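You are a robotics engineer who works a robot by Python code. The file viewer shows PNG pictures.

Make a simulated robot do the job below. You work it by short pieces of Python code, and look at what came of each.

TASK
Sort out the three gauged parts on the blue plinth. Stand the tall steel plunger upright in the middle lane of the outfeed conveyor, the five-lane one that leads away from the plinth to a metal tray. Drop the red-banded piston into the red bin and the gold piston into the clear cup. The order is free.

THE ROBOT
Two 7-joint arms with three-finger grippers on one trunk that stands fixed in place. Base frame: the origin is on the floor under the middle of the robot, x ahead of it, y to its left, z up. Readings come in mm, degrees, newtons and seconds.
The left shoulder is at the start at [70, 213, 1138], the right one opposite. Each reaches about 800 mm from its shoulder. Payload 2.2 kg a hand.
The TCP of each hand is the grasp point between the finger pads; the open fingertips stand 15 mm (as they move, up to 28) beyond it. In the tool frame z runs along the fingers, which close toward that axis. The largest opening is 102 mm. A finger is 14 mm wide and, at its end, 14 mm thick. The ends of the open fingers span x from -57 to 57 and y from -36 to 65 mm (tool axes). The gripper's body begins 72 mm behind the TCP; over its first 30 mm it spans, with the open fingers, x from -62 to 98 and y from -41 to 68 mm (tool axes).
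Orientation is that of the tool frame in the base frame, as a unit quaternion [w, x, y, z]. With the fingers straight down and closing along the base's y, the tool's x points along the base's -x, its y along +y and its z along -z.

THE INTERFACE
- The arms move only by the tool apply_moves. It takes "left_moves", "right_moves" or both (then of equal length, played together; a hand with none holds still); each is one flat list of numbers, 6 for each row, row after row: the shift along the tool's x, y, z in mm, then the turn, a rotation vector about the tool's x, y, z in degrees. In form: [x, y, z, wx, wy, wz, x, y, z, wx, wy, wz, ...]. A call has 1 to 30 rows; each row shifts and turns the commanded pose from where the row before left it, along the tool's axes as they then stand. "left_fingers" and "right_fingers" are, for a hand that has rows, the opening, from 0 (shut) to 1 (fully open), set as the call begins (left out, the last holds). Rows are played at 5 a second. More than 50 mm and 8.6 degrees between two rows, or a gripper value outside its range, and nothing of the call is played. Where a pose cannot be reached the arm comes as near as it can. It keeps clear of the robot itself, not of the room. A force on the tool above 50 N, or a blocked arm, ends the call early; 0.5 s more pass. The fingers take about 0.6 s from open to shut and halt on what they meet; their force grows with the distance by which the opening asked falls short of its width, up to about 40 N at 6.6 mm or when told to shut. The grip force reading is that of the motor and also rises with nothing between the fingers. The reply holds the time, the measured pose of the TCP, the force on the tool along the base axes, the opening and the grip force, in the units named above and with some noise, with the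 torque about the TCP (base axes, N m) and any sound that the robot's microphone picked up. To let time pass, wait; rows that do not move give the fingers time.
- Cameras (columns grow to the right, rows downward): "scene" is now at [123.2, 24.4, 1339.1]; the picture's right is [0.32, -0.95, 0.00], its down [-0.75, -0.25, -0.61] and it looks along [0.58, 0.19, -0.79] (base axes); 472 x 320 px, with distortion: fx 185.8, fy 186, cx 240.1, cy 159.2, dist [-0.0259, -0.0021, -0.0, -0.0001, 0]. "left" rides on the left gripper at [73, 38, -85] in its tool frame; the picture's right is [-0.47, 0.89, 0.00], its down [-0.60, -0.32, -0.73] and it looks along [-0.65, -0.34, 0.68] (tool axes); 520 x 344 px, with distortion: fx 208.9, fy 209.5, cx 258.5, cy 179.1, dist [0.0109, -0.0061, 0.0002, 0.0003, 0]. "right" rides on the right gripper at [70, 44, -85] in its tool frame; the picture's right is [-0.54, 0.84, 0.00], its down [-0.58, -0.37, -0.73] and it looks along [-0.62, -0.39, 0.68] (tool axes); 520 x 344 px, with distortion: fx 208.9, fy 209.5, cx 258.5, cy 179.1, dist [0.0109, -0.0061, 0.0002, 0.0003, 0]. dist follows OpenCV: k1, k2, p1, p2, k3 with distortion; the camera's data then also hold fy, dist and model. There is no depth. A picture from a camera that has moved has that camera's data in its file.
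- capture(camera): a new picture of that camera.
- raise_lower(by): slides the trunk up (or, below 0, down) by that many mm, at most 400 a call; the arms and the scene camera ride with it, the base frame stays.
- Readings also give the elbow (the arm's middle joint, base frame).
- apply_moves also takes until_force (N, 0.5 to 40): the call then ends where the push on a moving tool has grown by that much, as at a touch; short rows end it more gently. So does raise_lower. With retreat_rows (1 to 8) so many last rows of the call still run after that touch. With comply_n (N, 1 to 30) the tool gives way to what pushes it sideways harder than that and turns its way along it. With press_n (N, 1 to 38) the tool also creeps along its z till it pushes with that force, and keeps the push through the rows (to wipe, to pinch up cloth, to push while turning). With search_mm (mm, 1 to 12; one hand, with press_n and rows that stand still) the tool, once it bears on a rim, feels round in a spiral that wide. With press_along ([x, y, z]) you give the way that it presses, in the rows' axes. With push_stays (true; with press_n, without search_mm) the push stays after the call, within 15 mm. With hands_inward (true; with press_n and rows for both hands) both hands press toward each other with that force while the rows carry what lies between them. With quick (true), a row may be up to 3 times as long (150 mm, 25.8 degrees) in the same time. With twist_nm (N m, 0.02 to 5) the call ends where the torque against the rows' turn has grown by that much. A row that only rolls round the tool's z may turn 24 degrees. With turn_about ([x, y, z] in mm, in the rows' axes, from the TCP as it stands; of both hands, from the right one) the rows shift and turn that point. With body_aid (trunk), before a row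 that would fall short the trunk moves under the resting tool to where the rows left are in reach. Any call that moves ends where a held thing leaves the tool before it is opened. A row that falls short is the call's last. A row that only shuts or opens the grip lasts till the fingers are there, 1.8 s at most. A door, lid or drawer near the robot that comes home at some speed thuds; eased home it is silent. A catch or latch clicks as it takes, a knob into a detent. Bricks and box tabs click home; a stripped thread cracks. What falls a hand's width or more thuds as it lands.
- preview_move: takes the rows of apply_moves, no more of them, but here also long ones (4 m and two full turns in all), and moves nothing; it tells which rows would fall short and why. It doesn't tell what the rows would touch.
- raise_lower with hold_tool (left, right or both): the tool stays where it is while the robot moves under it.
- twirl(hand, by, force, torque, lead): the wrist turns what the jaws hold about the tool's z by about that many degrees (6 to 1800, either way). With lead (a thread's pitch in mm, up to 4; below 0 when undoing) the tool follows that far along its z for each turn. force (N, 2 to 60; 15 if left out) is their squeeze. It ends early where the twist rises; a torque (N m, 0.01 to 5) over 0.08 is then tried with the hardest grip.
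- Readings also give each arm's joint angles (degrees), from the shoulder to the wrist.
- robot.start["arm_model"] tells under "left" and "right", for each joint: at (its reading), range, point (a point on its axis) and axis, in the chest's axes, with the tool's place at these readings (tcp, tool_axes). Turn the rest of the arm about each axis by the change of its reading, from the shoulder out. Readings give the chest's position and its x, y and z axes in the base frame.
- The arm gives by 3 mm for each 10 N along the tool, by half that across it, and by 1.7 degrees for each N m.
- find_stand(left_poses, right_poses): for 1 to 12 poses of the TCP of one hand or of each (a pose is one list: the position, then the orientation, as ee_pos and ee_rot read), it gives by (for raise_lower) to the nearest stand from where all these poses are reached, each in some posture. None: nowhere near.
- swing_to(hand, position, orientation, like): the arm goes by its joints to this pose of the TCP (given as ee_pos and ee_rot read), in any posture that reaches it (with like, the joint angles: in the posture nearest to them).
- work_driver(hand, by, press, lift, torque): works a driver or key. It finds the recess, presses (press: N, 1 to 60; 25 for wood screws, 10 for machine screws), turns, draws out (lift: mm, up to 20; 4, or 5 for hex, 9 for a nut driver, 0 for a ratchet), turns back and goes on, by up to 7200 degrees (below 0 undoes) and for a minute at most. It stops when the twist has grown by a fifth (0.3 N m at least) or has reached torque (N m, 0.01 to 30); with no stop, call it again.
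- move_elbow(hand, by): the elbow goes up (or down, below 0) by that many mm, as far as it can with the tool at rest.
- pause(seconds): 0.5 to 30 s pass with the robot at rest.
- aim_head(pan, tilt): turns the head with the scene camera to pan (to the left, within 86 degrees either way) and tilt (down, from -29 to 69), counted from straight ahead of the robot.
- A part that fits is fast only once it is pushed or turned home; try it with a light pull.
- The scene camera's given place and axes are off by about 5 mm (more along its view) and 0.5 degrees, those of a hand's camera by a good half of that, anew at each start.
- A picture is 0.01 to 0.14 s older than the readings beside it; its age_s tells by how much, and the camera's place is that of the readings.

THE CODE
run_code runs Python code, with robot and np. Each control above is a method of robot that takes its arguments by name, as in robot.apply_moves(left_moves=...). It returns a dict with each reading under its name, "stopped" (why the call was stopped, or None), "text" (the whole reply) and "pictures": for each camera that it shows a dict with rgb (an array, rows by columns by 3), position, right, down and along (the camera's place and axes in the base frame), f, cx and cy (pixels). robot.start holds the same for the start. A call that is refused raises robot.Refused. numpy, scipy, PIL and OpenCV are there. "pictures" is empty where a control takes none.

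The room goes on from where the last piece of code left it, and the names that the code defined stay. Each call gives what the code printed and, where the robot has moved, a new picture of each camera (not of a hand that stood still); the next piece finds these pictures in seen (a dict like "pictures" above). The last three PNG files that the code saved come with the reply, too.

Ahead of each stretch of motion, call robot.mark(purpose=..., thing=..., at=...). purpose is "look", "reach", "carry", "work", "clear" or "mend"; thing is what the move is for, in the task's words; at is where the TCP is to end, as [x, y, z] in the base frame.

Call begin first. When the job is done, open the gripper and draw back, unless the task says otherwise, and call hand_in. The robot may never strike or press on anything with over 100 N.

Request:
begin()

```text
The code runs in /workdir/runs/start0.
time_s: 0.0
left_ee_pos: [347.7, 456.8, 1255.6]
left_ee_rot: [-0.001, -0.001, 1.0, -0.001]
left_wrist_force: [0.0, 0.3, -0.1]
left_torque: [-0.01, 0.02, 0.0]
left_finger_gap: 99.9
left_gripper_force: 0.0
left_joint angles: [-1.7, 129.2, 22.3, 74.6, 126.4, -115.1, 1.7]
left_elbow: [102.5, 441.6, 1338.9]
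right_ee_pos: [409.7, 58.5, 1256.6]
right_ee_rot: [0.0, 0.0, 1.0, 0.001]
right_wrist_force: [0.0, -0.1, 0.9]
right_torque: [-0.01, -0.02, 0.01]
right_finger_gap: 99.4
right_gripper_force: 0.2
right_joint angles: [131.4, -5.1, -83.6, 51.7, -56.3, 115.2, -112.9]
right_elbow: [290.7, -160.1, 1337.3]
trunk travel left (down, up): [-675.0, 265.0]
chest position: [1.2, -0.2, 1138.0]
chest axes: [[1.0, 0.0, 0.0], [0.0, 1.0, 0.0], [0.0, 0.0, 1.0]]
head pan, tilt: [18.4, 52.1]
at 0 s; pictures: scene, right, left
```

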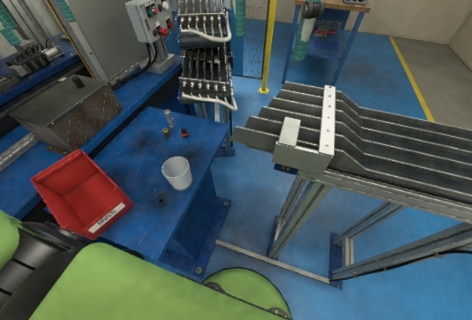

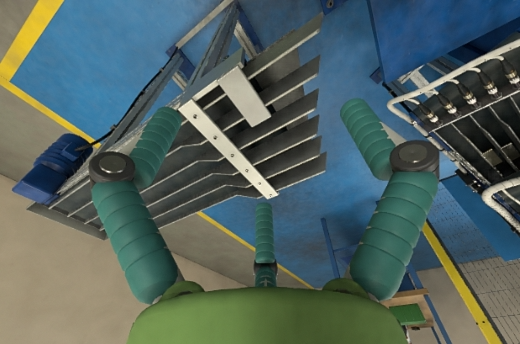

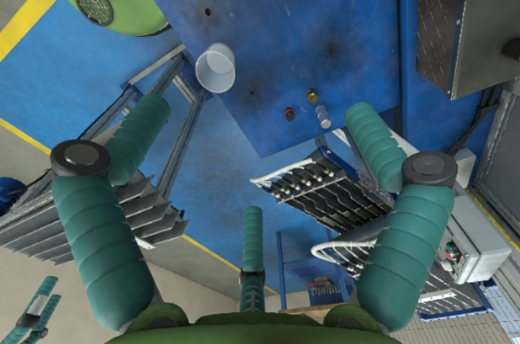

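```python
import numpy as np, cv2
from PIL import Image
S=robot.start
print(S.keys())
for k,v in S['pictures'].items():
    print(k,{a:(b if a!='rgb' else b.shape) for a,b in v.items()})
print(S['arm_model'])
def up(p,name,box=None,s=3):
    im=Image.fromarray(p['rgb'])
    if box: im=im.crop(box)
    im=im.resize((im.width*s,im.height*s),Image.LANCZOS); im.save(name)
for k in ['scene','left','right']:
    up(S['pictures'][k],k+'0.png')
```

```text
dict_keys(['stopped', 'text', 'time_s', 'left_ee_pos', 'left_ee_rot', 'left_wrist_force', 'left_torque', 'left_finger_gap', 'left_gripper_force', 'left_joint angles', 'left_elbow', 'right_ee_pos', 'right_ee_rot', 'right_wrist_force', 'right_torque', 'right_finger_gap', 'right_gripper_force', 'right_joint angles', 'right_elbow', 'trunk travel left (down, up)', 'chest position', 'chest axes', 'head pan, tilt', 'pictures', 'arm_model'])
scene {'position': array([ 123.2,   24.4, 1339.1]), 'right': array([ 0.3156, -0.9489,  0.    ]), 'down': array([-0.7489, -0.249 , -0.6141]), 'along': array([ 0.5828,  0.1938, -0.7892]), 'f': 185.8, 'cx': 240.1, 'cy': 159.2, 'fy': 186.0, 'dist': array([-0.0259, -0.0021, -0.    , -0.0001,  0.    ]), 'model': 'radial', 'age_s': 0.093, 'rgb': (320, 472, 3)}
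right {'position': array([ 338.9,  102.4, 1341.6]), 'right': array([5.350e-01, 8.449e-01, 8.000e-04]), 'down': array([ 0.5763, -0.3657,  0.7308]), 'along': array([ 0.6177, -0.3905, -0.6826]), 'f': 208.9, 'cx': 258.5, 'cy': 179.1, 'fy': 209.5, 'dist': array([ 0.0109, -0.0061,  0.0002,  0.0003,  0.    ]), 'model': 'radial', 'age_s': 0.083, 'rgb': (344, 520, 3)}
left {'position': array([ 274.9,  493.9, 1341.1]), 'right': array([ 4.652e-01,  8.852e-01, -6.000e-04]), 'down': array([ 0.6041, -0.3169,  0.7313]), 'along': array([ 0.6471, -0.3406, -0.6821]), 'f': 208.9, 'cx': 258.5, 'cy': 179.1, 'fy': 209.5, 'dist': array([ 0.0109, -0.0061,  0.0002,  0.0003,  0.    ]), 'model': 'radial', 'age_s': 0.083, 'rgb': (344, 520, 3)}
{'left': {'at': [-1.72, 129.16, 22.34, 74.6, 126.43, -115.12, 1.68], 'range': [[-66.0, 170.0], [-23.0, 147.0], [-147.0, 147.0], [2.0, 144.0], [-164.0, 164.0], [-115.0, 115.0], [-172.0, 172.0]], 'point': [[70.0, 146.2, 0.0], [70.0, 213.3, 0.0], [71.7, 283.4, 57.1], [102.5, 440.2, 198.0], [176.5, 461.3, 251.3], [347.8, 456.5, 331.8], [347.9, 456.5, 276.8]], 'axis': [[0.0, -1.0, 0.0], [0.9996, 0.0, -0.0299], [-0.0189, -0.7754, -0.6312], [0.3585, 0.5841, -0.7283], [-0.9049, 0.0255, -0.425], [-0.0281, -0.9996, -0.0001], [-0.0005, 0.0, 1.0]], 'slides': [False, False, False, False, False, False, False], 'tcp': [347.9, 456.5, 118.3], 'tool_axes': [[-1.0, -0.0011, -0.0005], [-0.0011, 1.0, 0.0], [0.0005, 0.0, -1.0]]}, 'right': {'at': [131.4, -5.14, -83.64, 51.74, -56.26, 115.16, -112.91], 'range': [[-66.0, 170.0], [-23.0, 147.0], [-147.0, 147.0], [2.0, 144.0], [-164.0, 164.0], [-115.0, 115.0], [-172.0, 172.0]], 'point': [[70.0, -146.2, 0.0], [70.0, -213.3, 0.0], [137.6, -205.2, 59.6], [291.3, -157.8, 199.4], [342.1, -99.2, 251.8], [408.8, 58.4, 332.6], [408.9, 58.5, 277.6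]], 'axis': [[0.0, -1.0, 0.0], [0.6613, 0.0, -0.7501], [0.7471, 0.0896, 0.6587], [-0.6498, -0.1104, 0.752], [0.3527, 0.8327, 0.427], [-0.9208, 0.39, 0.0001], [0.0007, 0.0018, -1.0]], 'slides': [False, False, False, False, False, False, False], 'tcp': [409.0, 58.8, 119.1], 'tool_axes': [[-1.0, 0.0009, -0.0007], [0.0008, 1.0, 0.0018], [0.0007, 0.0018, -1.0]]}}
at 0 s; pictures: scene0.png, left0.png, right0.png
```

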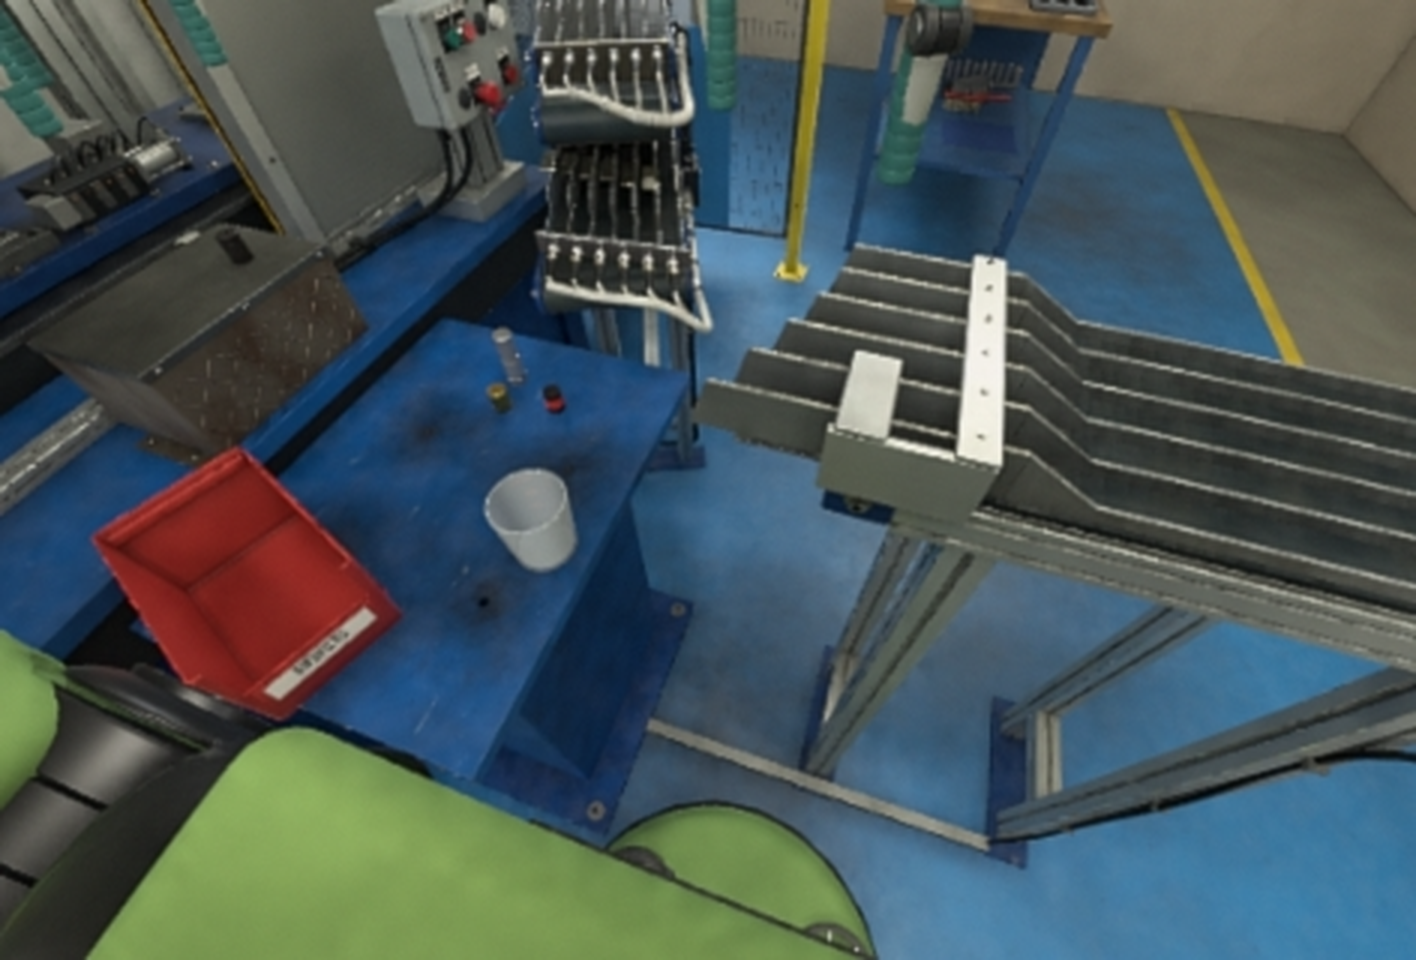

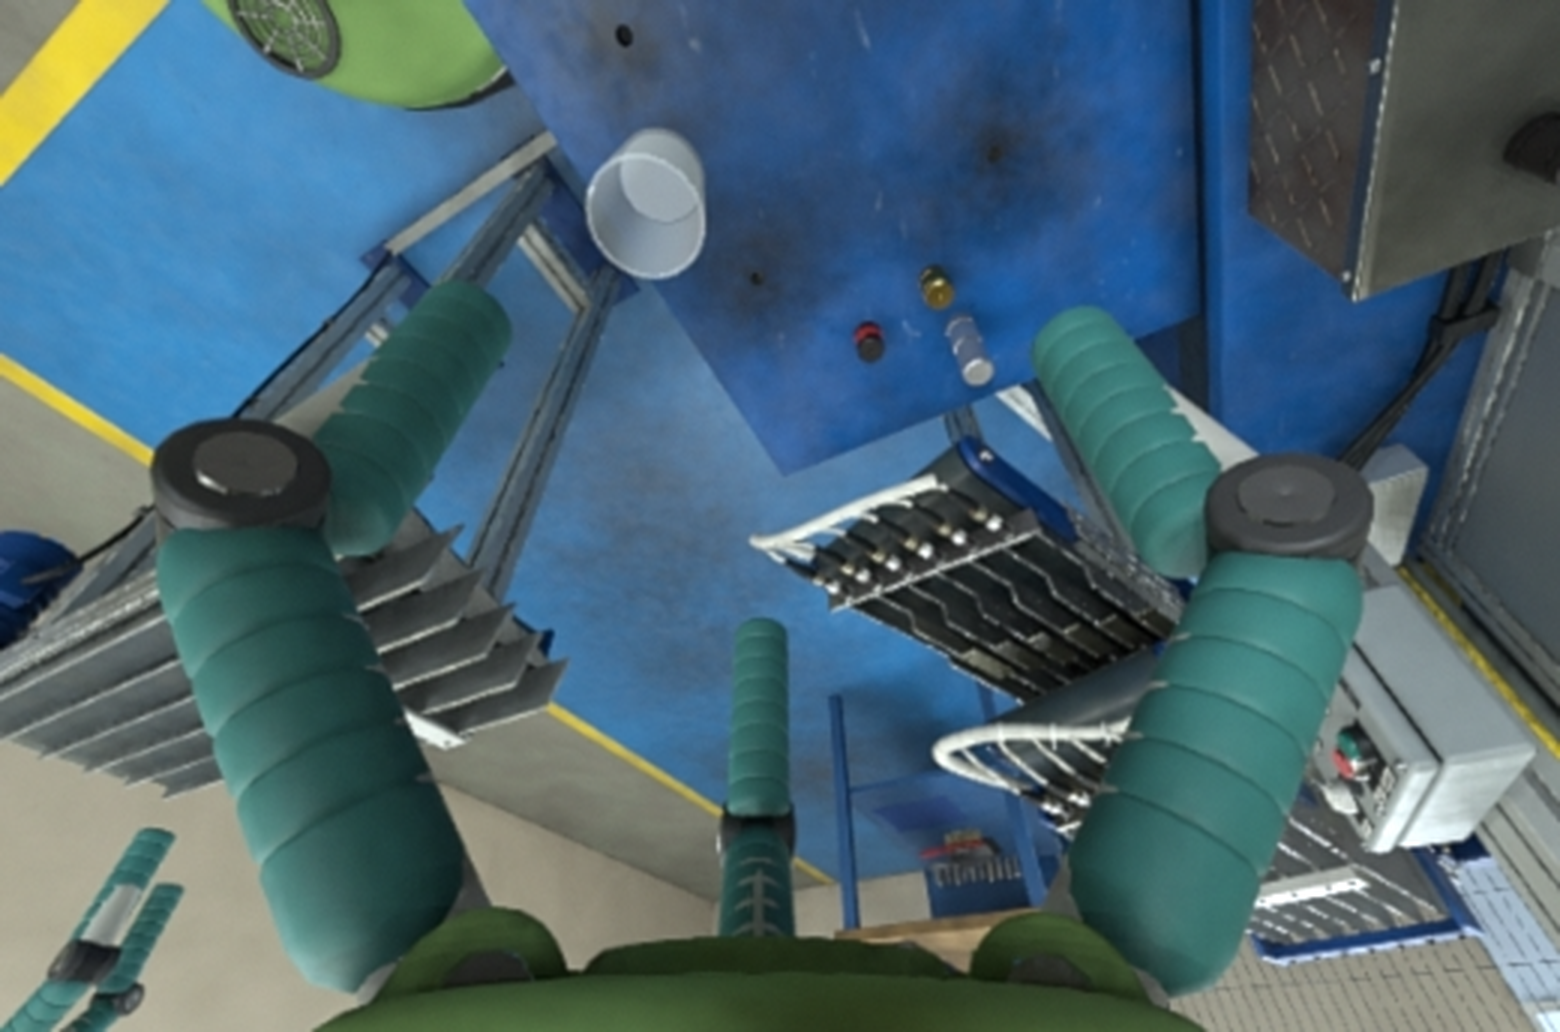

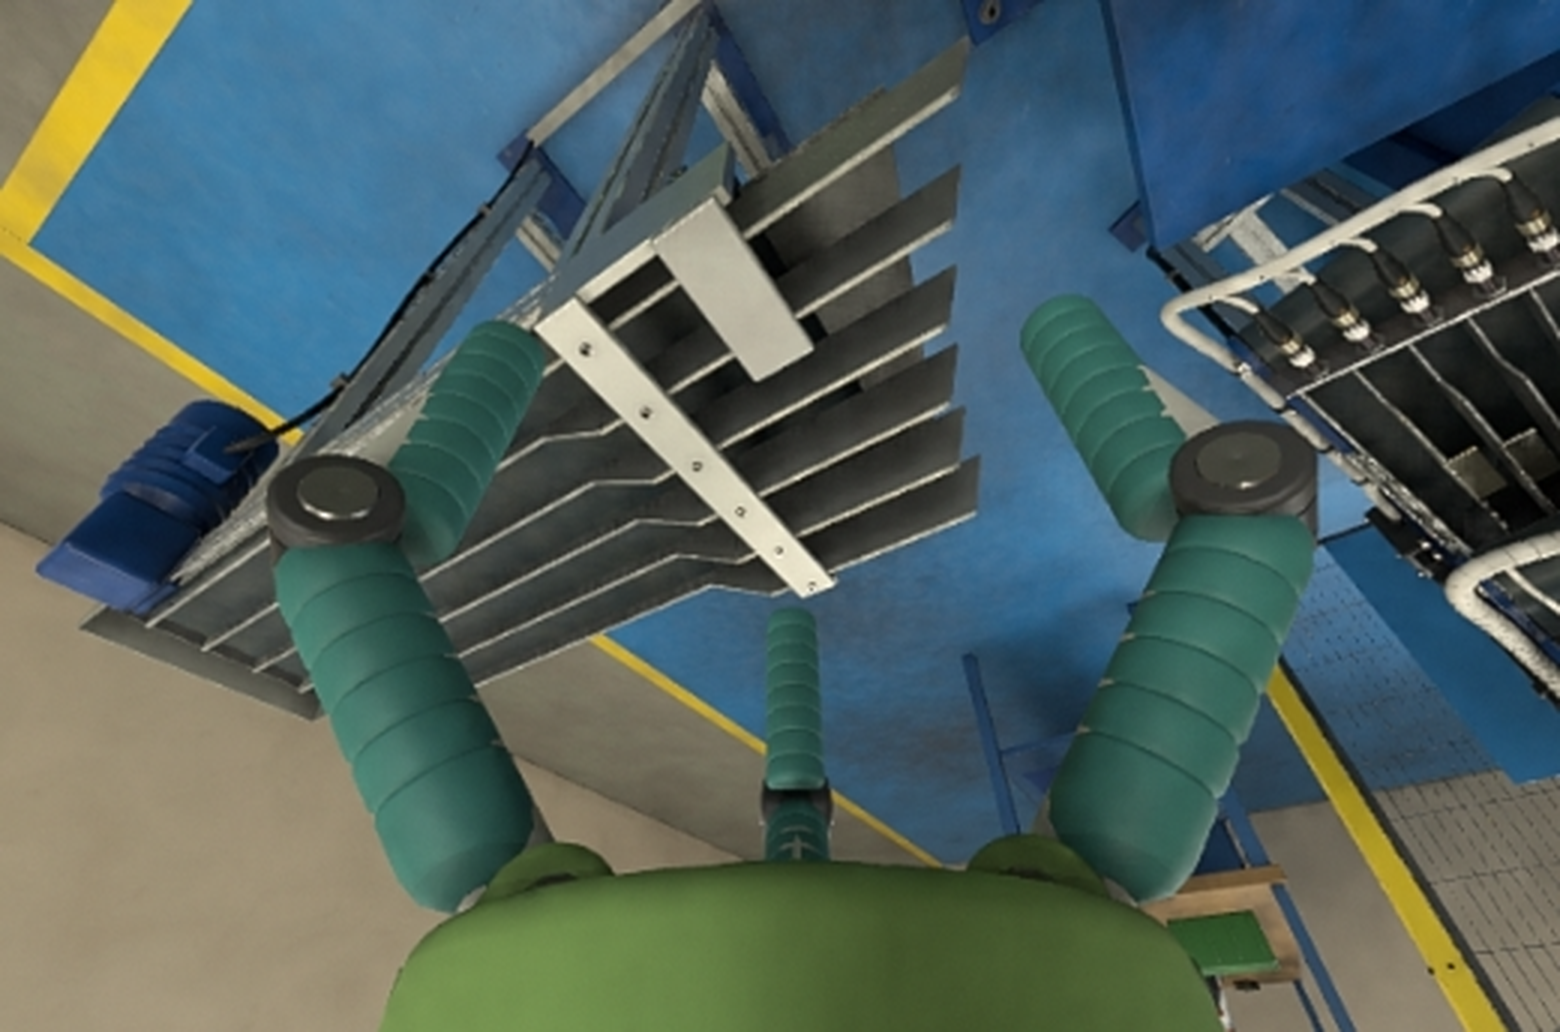

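```python
from scipy.spatial.transform import Rotation as Rot
from scipy.optimize import least_squares
from PIL import ImageDraw
def Kof(p): return np.array([[p['f'],0,p['cx']],[0,p.get('fy',p['f']),p['cy']],[0,0,1.]])
def Rof(p):
    M=np.array([p['right'],p['down'],p['along']],float).T
    U,_,Vt=np.linalg.svd(M); return U@Vt
def ray(p,uv):
    n=cv2.undistortPoints(np.array([[uv]],float),Kof(p),np.array(p['dist'],float))[0,0]
    d=Rof(p)@np.array([n[0],n[1],1]); return np.array(p['position'],float),d/np.linalg.norm(d)
def proj(p,X):
    X=np.atleast_2d(np.array(X,float)); c=(X-p['position'])@Rof(p)
    uv,_=cv2.projectPoints(c,np.zeros(3),np.zeros(3),Kof(p),np.array(p['dist'],float)); return uv[:,0].squeeze()
def onz(p,uv,z):
    o,d=ray(p,uv); return o+d*(z-o[2])/d[2]
def tri(*obs):
    A=np.zeros((3,3));b=np.zeros(3)
    for p,uv in obs:
        o,d=ray(p,uv);M=np.eye(3)-np.outer(d,d);A+=M;b+=M@o
    X=np.linalg.solve(A,b)
    return X.round(1),[np.round(proj(p,X)-np.array(uv),1).tolist() for p,uv in obs]
def avg(cam,n=6):
    ps=[robot.capture(camera=cam)['pictures'][cam] for i in range(n)]
    p=dict(ps[-1]); p['rgb']=np.mean([q['rgb'].astype(float) for q in ps],0).round().astype(np.uint8)
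    for k in ['position','right','down','along']: p[k]=np.mean([q[k] for q in ps],0)
    return p
def zoom(p,name,box,s=10,step=10,pts=None,gain=1.0):
    a=p['rgb']
    if gain!=1: a=(255*(a/255.)**(1/gain)).astype(np.uint8)
    im=Image.fromarray(a).crop(box); im=im.resize((im.width*s,im.height*s),Image.BICUBIC)
    d=ImageDraw.Draw(im)
    for x in range(-(-box[0]//step)*step,box[2],step):
        X=(x-box[0]+.5)*s; d.line([(X,0),(X,8)],fill='yellow'); d.text((X+2,8),str(x),fill='yellow')
    for y in range(-(-box[1]//step)*step,box[3],step):
        Y=(y-box[1]+.5)*s; d.line([(0,Y),(8,Y)],fill='yellow'); d.text((10,Y-4),str(y),fill='yellow')
    if pts is not None:
        for u,v in np.atleast_2d(pts):
            X=(u-box[0]+.5)*s;Y=(v-box[1]+.5)*s; d.ellipse([X-2,Y-2,X+2,Y+2],fill='magenta')
    im.save(name)
sc0=avg('scene');l0=avg('left');r0=avg('right')
zoom(sc0,'a.png',(140,95,240,200),10)
zoom(l0,'b.png',(185,35,350,165),8)
zoom(sc0,'c.png',(222,70,382,190),9)
print(robot.capture(camera='scene')['text'])
```

```text
taken
at 0 s; pictures: a.png, b.png, c.png
```

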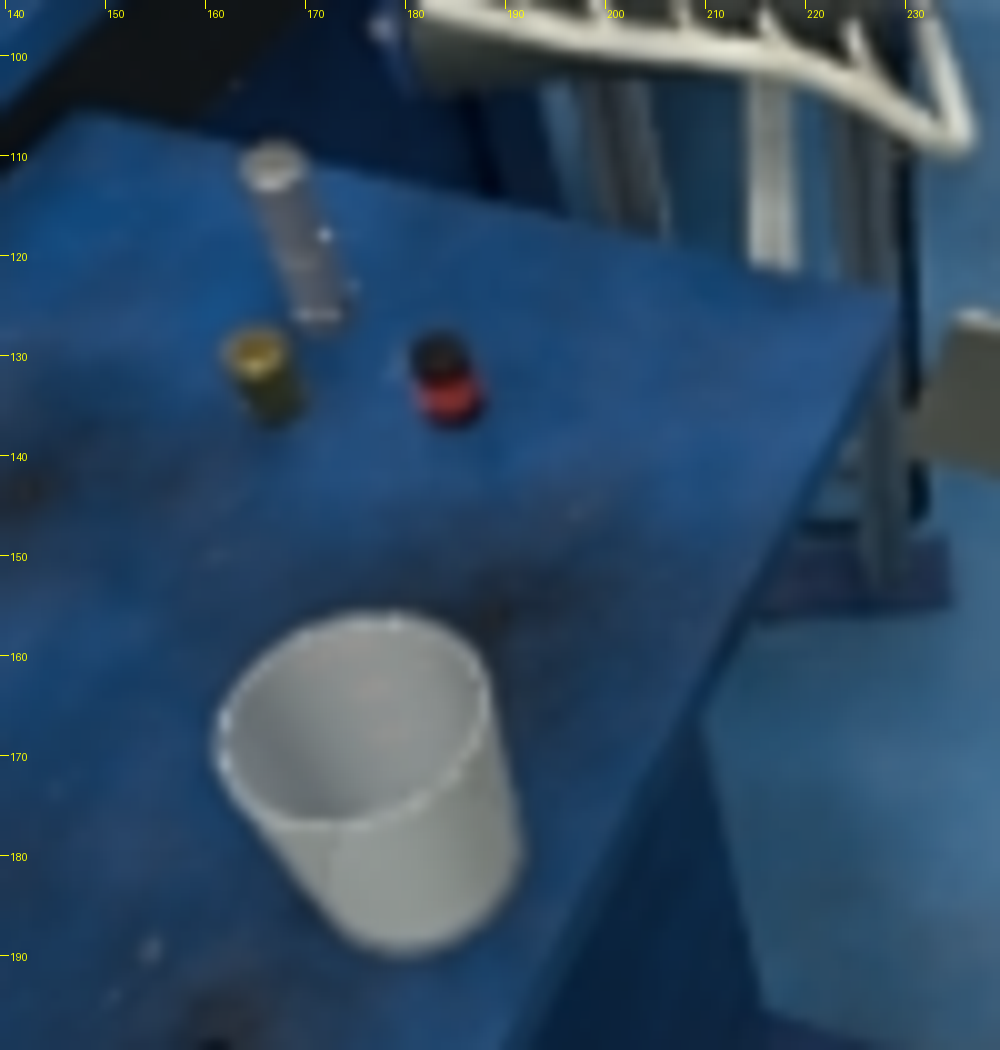

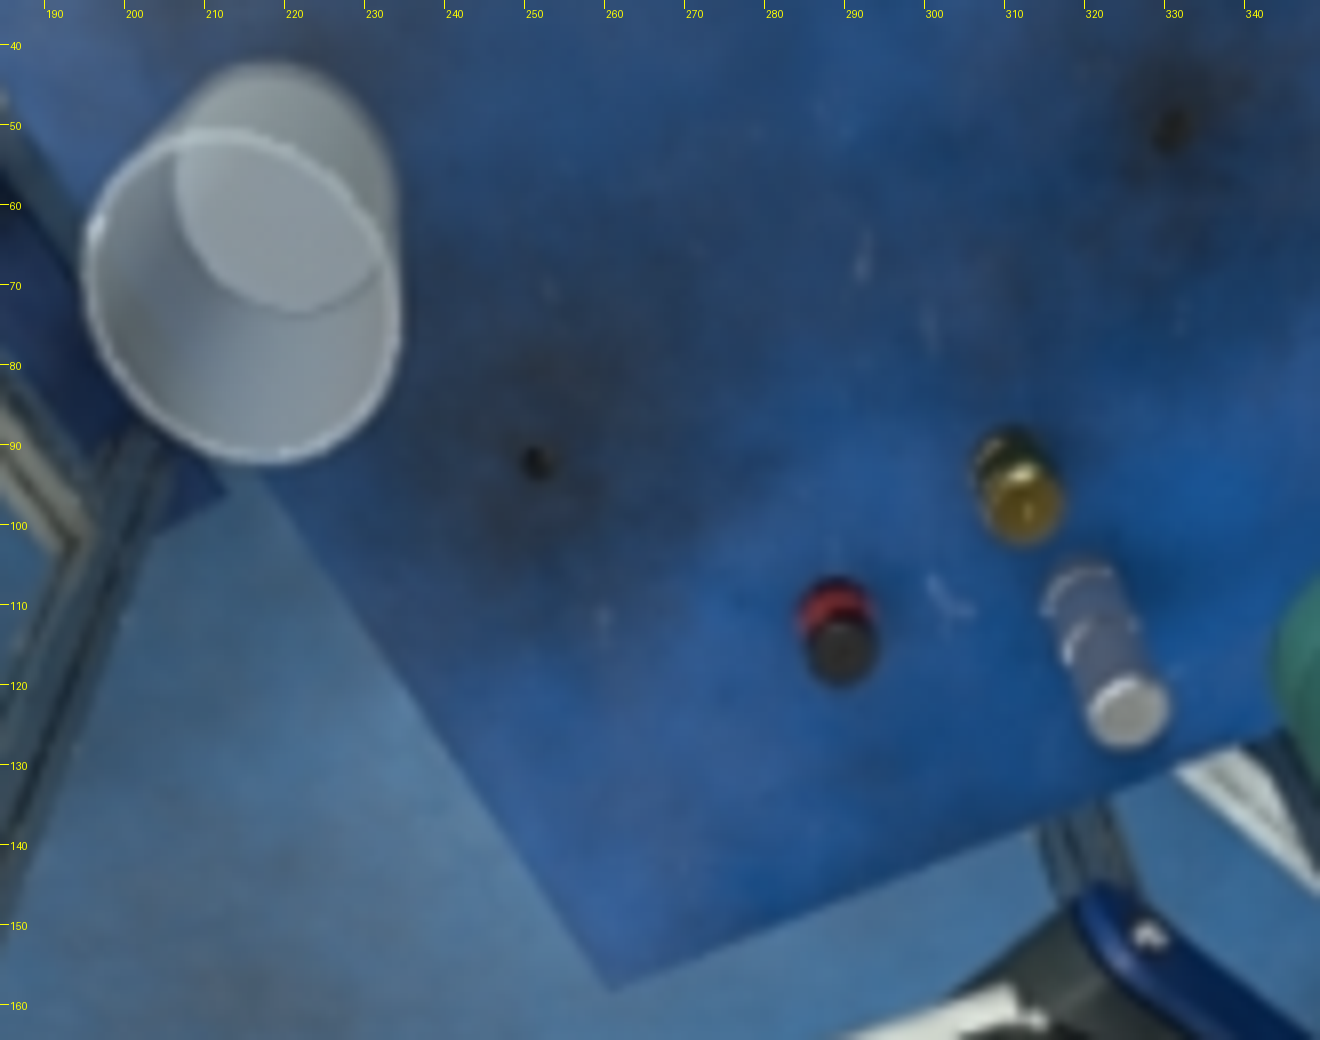

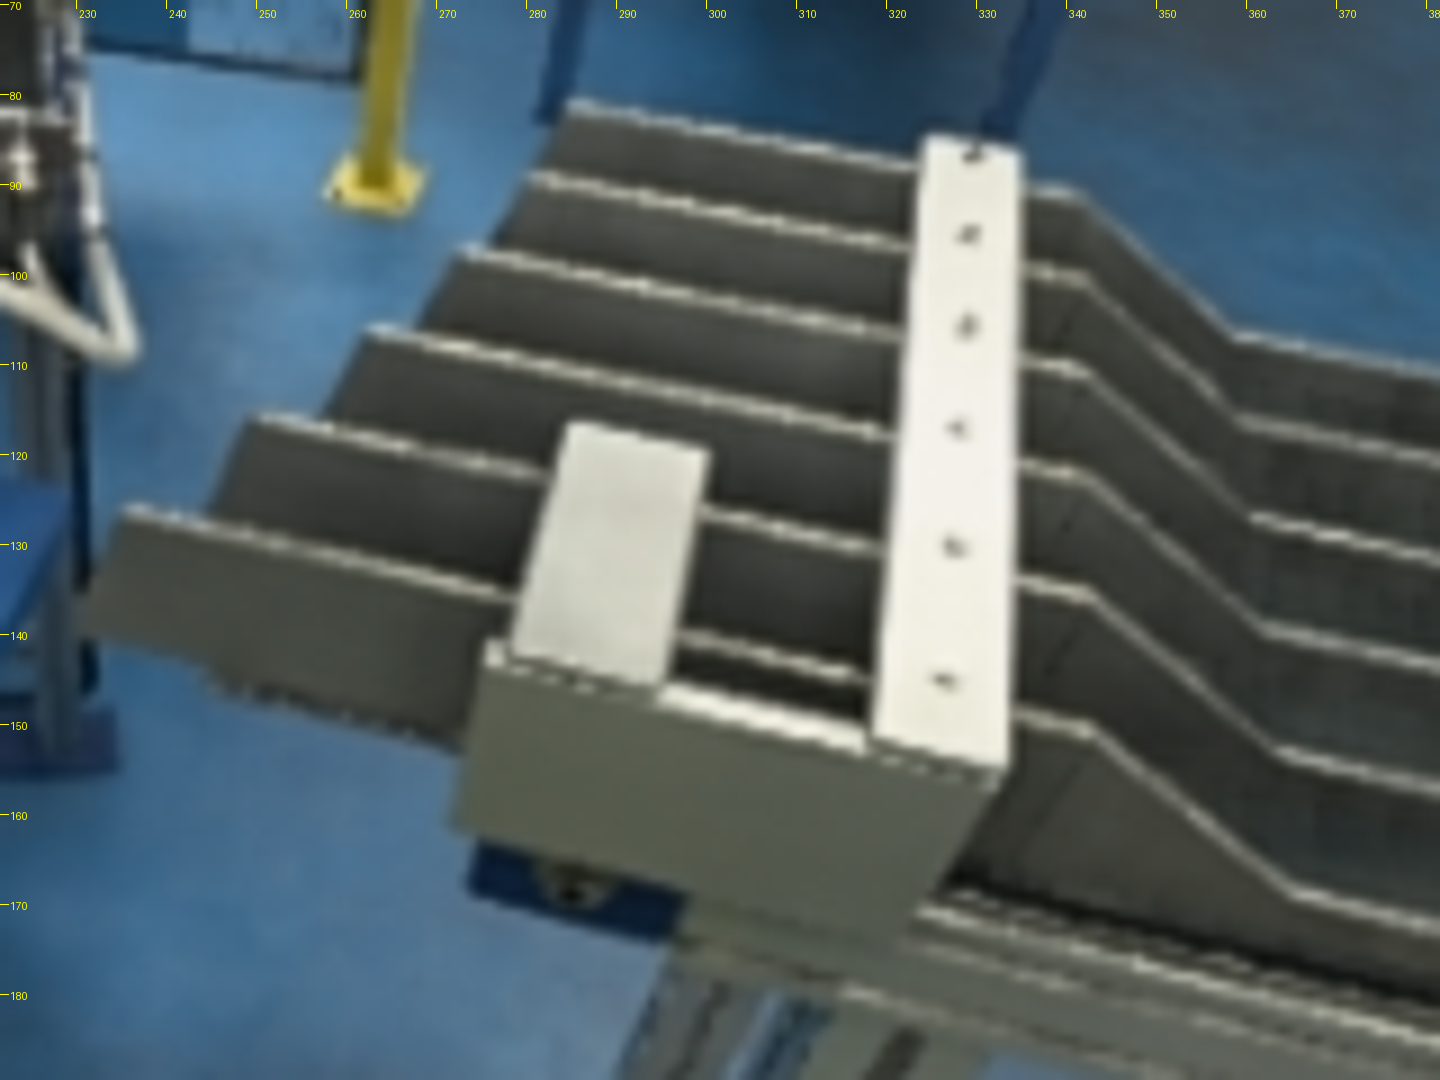

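```python
zoom(r0,'a.png',(170,5,335,205),7,gain=1.3)
zoom(r0,'b.png',(10,110,260,250),6,gain=1.3)
zoom(sc0,'c.png',(330,80,472,230),8,gain=1.3)
print('plunger top',tri((sc0,(166.8,111)),(l0,(325.5,123.4))))
print('gold top',tri((sc0,(164.9,129.7)),(l0,(312.3,97.7))))
print('red top',tri((sc0,(183.4,130.3)),(l0,(289.7,115.8))))
print('plinth corner',tri((sc0,(229.3,123.6)),(l0,(261,158.4)),(r0,(383,83))))
print('hole',tri((sc0,(161,200.5)),(l0,(207.8,11.5))))
print('cup top',tri((sc0,(175,166.5)),(l0,(214.8,71.5))))
```

```text
plunger top (array([622.5, 509. , 859.6]), [[0.2, -0.3], [-0.0, -0.5]])
gold top (array([565.9, 499.8, 808.9]), [[0.3, -0.4], [-0.1, -0.9]])
red top (array([589.9, 427.5, 805. ]), [[0.2, -0.4], [-0.1, -0.7]])
plinth corner (array([719.2, 267.3, 772.1]), [[1.4, 0.6], [-0.7, -0.4], [4.0, -0.7]])
hole (array([297.1, 358.2, 770.5]), [[0.4, -0.5], [-0.3, -1.1]])
cup top (array([383.9, 328.9, 860.4]), [[0.1, -0.1], [-0.0, -0.2]])
at 0 s; pictures: a.png, b.png, c.png
```

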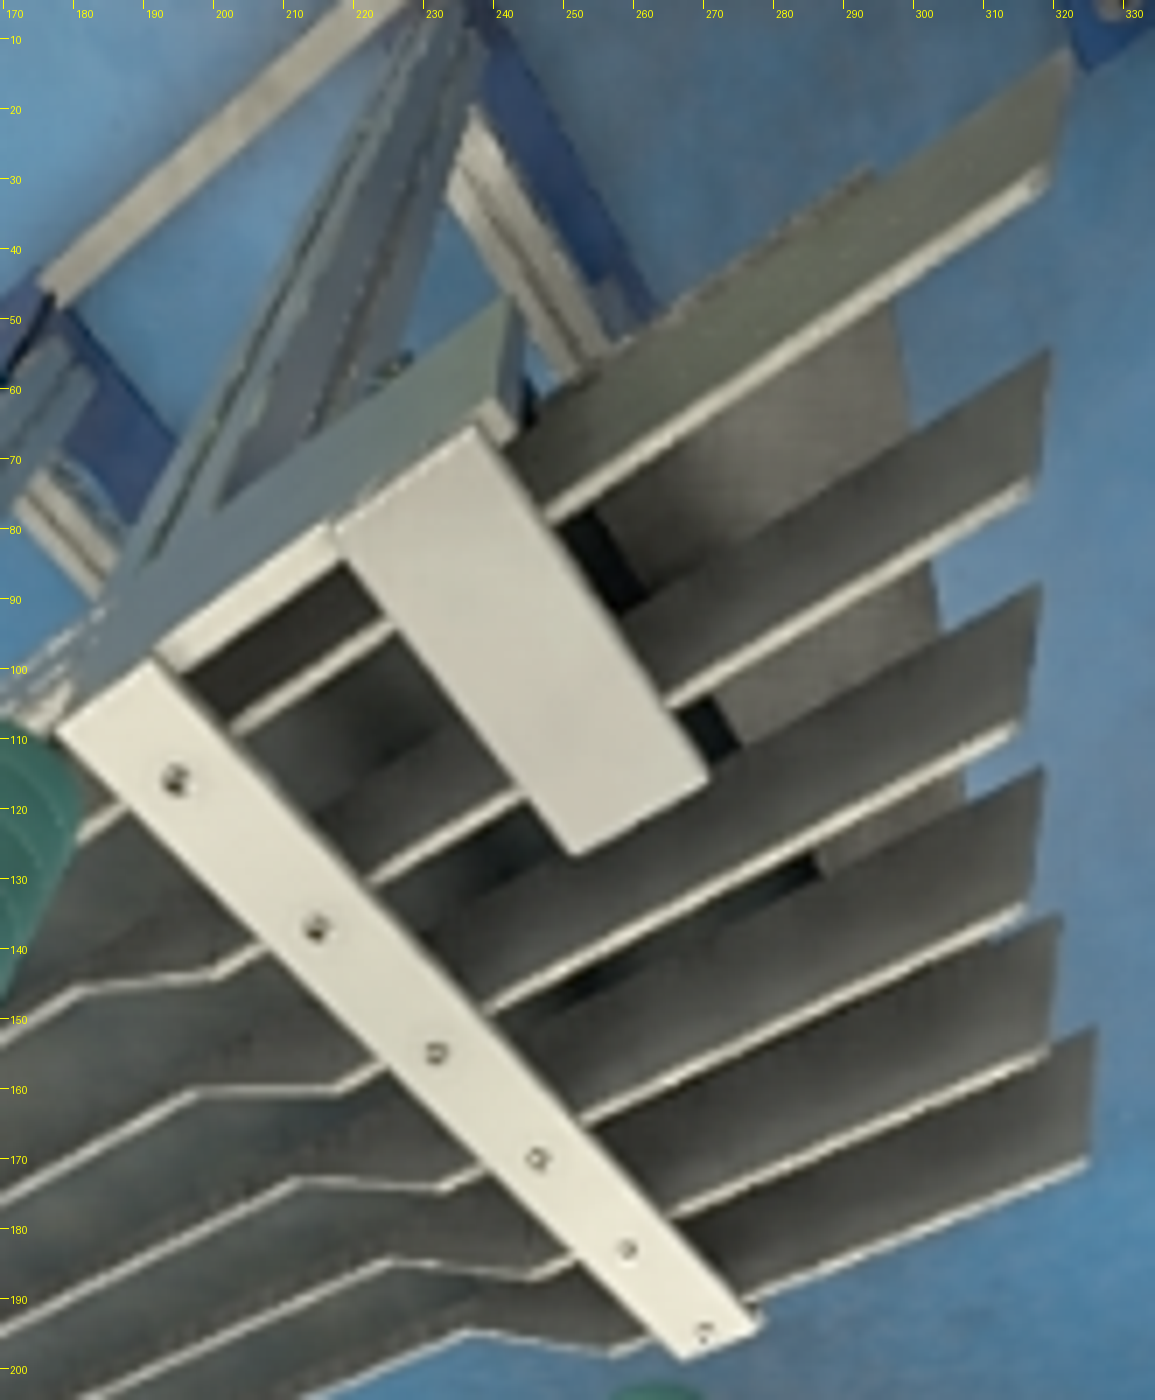

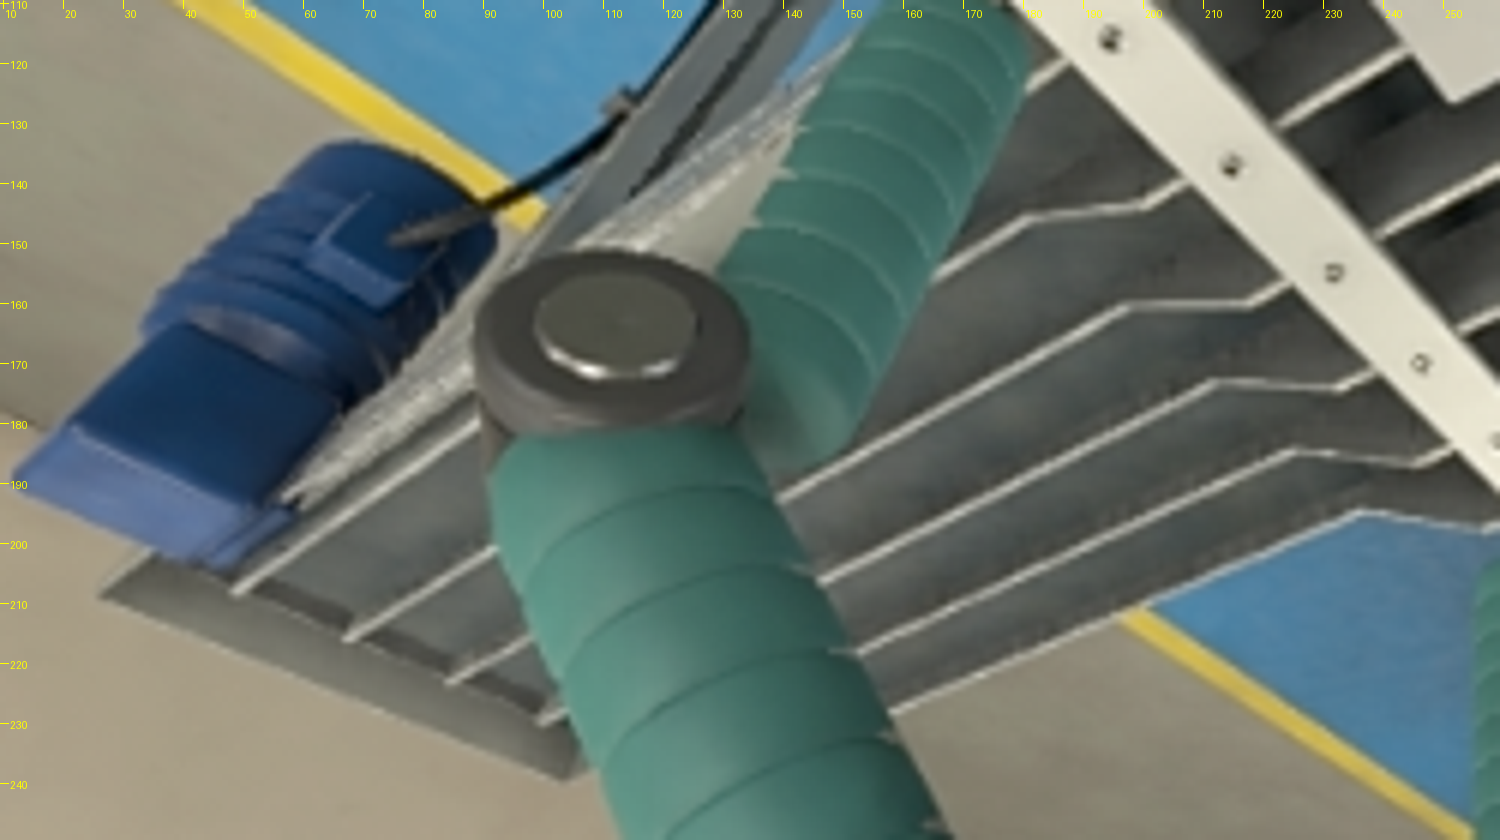

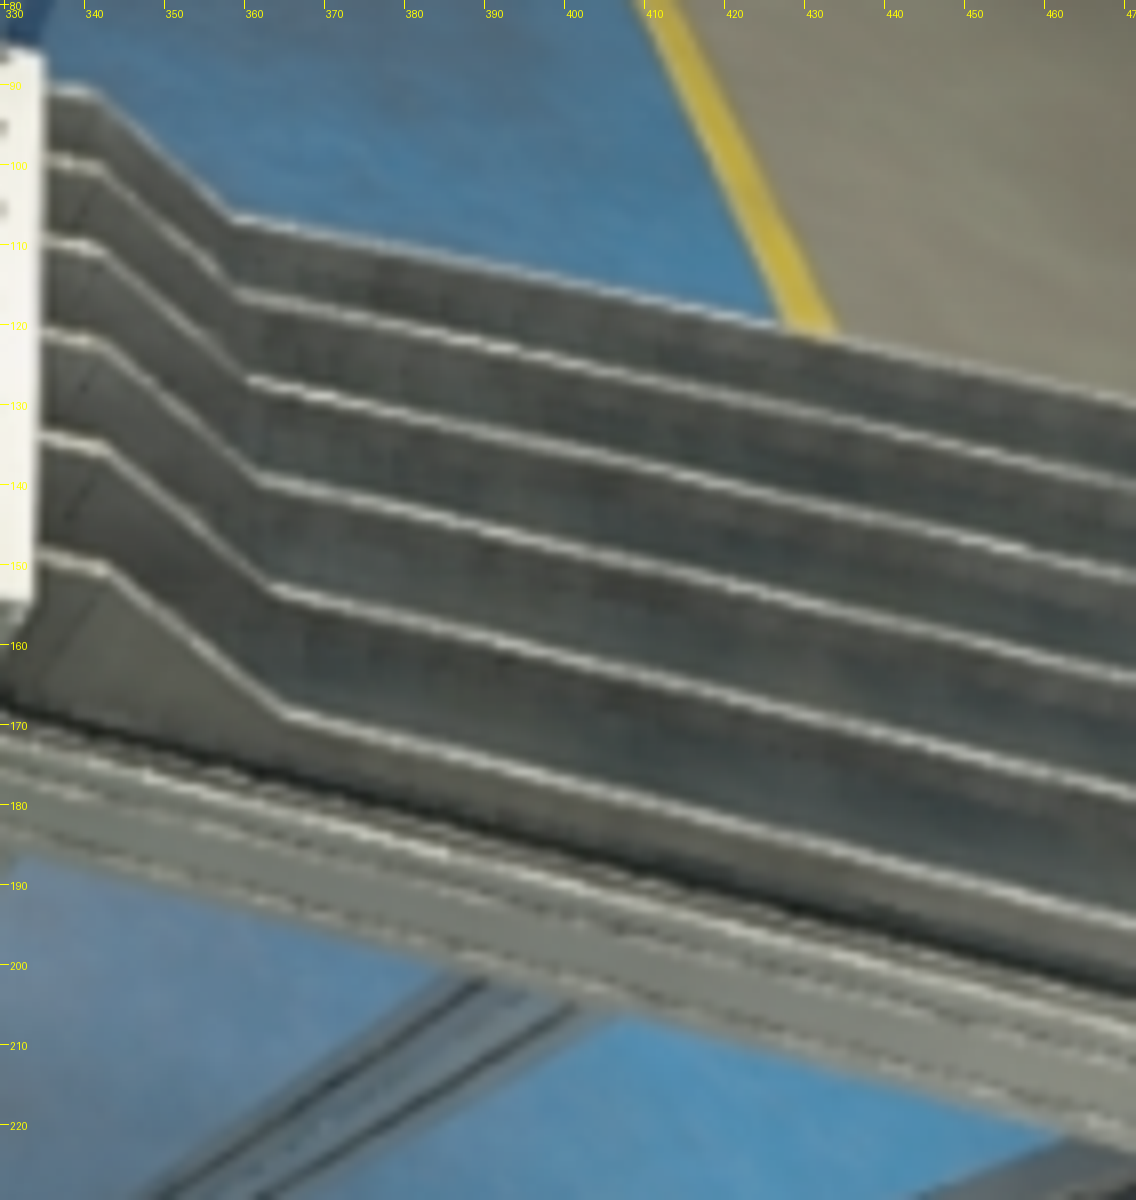

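```python
scr_s=[(326.5,145),(327.5,130.2),(328,117),(328.8,105.7),(329.1,95.4),(329.6,86.6)]
scr_r=[(194.6,116),(214.7,137.2),(231.9,154.9),(246.4,170.1),(259.2,183),(270.3,194.9)]
for a,b in zip(scr_s,scr_r): print('screw',tri((sc0,a),(r0,b)))
ku_s=[(342.8,135.7),(342.3,122.2),(342,110.8),(341.8,100.6),(341.3,91)]
ku_r=[(200,143.5),(217.6,160.4),(232.5,174.3),(245.5,187),(256.7,197.8)]
for a,b in zip(ku_s,ku_r): print('knee up',tri((sc0,a),(r0,b)))
kl_s=[(363.3,152.8),(361.8,139.4),(360.4,127),(359.2,116.2),(358.4,106.7)]
kl_r=[(180.7,145.9),(197.3,160.5),(212,173.2),(225.2,184.6),(236.3,194.7)]
for a,b in zip(kl_s,kl_r): print('knee low',tri((sc0,a),(r0,b)))
tp_s=[(235.2,126),(249.2,115.7),(262.4,106),(272.6,97),(280.3,89),(284.7,80.9)]
tp_r=[(318.5,30),(316.2,74),(314.3,108.8),(316,134),(319.2,154.6),(324.7,170.6)]
for a,b in zip(tp_s,tp_r): print('tip',tri((sc0,a),(r0,b)))
print('tip bottom',tri((sc0,(229.7,139)),(r0,(322.5,11))))
for a,b in [((284.5,116.3),(270.8,115.6)),((300.3,119.5),(251.8,126.6)),((278.3,142.3),(237.2,65.2)),((295.3,145.7),(217.2,80.3))]: print('plate',tri((sc0,a),(r0,b)))
zoom(l0,'a.png',(0,150,200,280),7,gain=1.3)
zoom(sc0,'b.png',(20,135,150,250),9,gain=1.3)
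```

```text
screw (array([ 427.1,  -66.3, 1054.8]), [[1.1, -0.4], [0.7, -1.3]])
screw (array([ 472.4,  -65.9, 1056. ]), [[0.9, -0.4], [0.5, -1.0]])
screw (array([ 516.3,  -64.3, 1058.3]), [[0.6, -0.3], [0.4, -0.8]])
screw (array([ 560.2,  -63.9, 1059.4]), [[0.4, -0.2], [0.3, -0.5]])
screw (array([ 601.9,  -62. , 1062. ]), [[0.2, -0.1], [0.1, -0.2]])
screw (array([ 646.4,  -62.1, 1062.1]), [[0.2, -0.1], [0.1, -0.2]])
knee up (array([ 472.1, -100.4, 1049.8]), [[0.6, -0.3], [0.3, -0.6]])
knee up (array([ 517.2,  -99.2, 1051.4]), [[0.5, -0.3], [0.3, -0.6]])
knee up (array([ 561. ,  -98.4, 1051.9]), [[0.4, -0.2], [0.2, -0.4]])
knee up (array([ 605.8,  -98.3, 1052.3]), [[0.3, -0.2], [0.2, -0.4]])
knee up (array([ 645. ,  -95.5, 1056.6]), [[0.2, -0.2], [0.1, -0.3]])
knee low (array([ 472.6, -161.5, 1013.6]), [[0.7, -0.3], [0.4, -0.7]])
knee low (array([ 517.7, -161.2, 1013.7]), [[0.7, -0.3], [0.3, -0.7]])
knee low (array([ 561.6, -159.4, 1015.7]), [[0.5, -0.2], [0.2, -0.5]])
knee low (array([ 607.1, -159.1, 1015.7]), [[0.4, -0.2], [0.2, -0.4]])
knee low (array([ 650.5, -159.1, 1016.6]), [[0.3, -0.2], [0.1, -0.3]])
tip (array([ 425.2,  132.6, 1050.8]), [[1.7, -0.1], [2.5, -3.3]])
tip (array([ 468.9,  112.6, 1052.3]), [[1.5, -0.2], [2.0, -2.5]])
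tip (array([ 512.9,   91.9, 1054.7]), [[1.2, -0.3], [1.4, -1.8]])
tip (array([ 555.6,   76.8, 1056.6]), [[0.6, -0.2], [0.6, -0.8]])
tip (array([ 600.9,   65.2, 1055.7]), [[0.4, -0.2], [0.4, -0.5]])
tip (array([ 640.6,   60.5, 1059.4]), [[0.4, -0.2], [0.4, -0.5]])
tip bottom (array([ 422.7,  147.7, 1005.7]), [[1.3, -0.0], [2.1, -2.7]])
plate (array([ 486.4,   32.7, 1058.1]), [[1.1, -0.4], [1.0, -1.5]])
plate (array([ 488.3,   -3.4, 1056.4]), [[0.7, -0.3], [0.5, -0.9]])
plate (array([ 405. ,   30.3, 1052.1]), [[1.2, -0.3], [1.1, -2.0]])
plate (array([ 406. ,   -4.4, 1052.4]), [[0.8, -0.2], [0.6, -1.2]])
at 0 s; pictures: a.png, b.png
```

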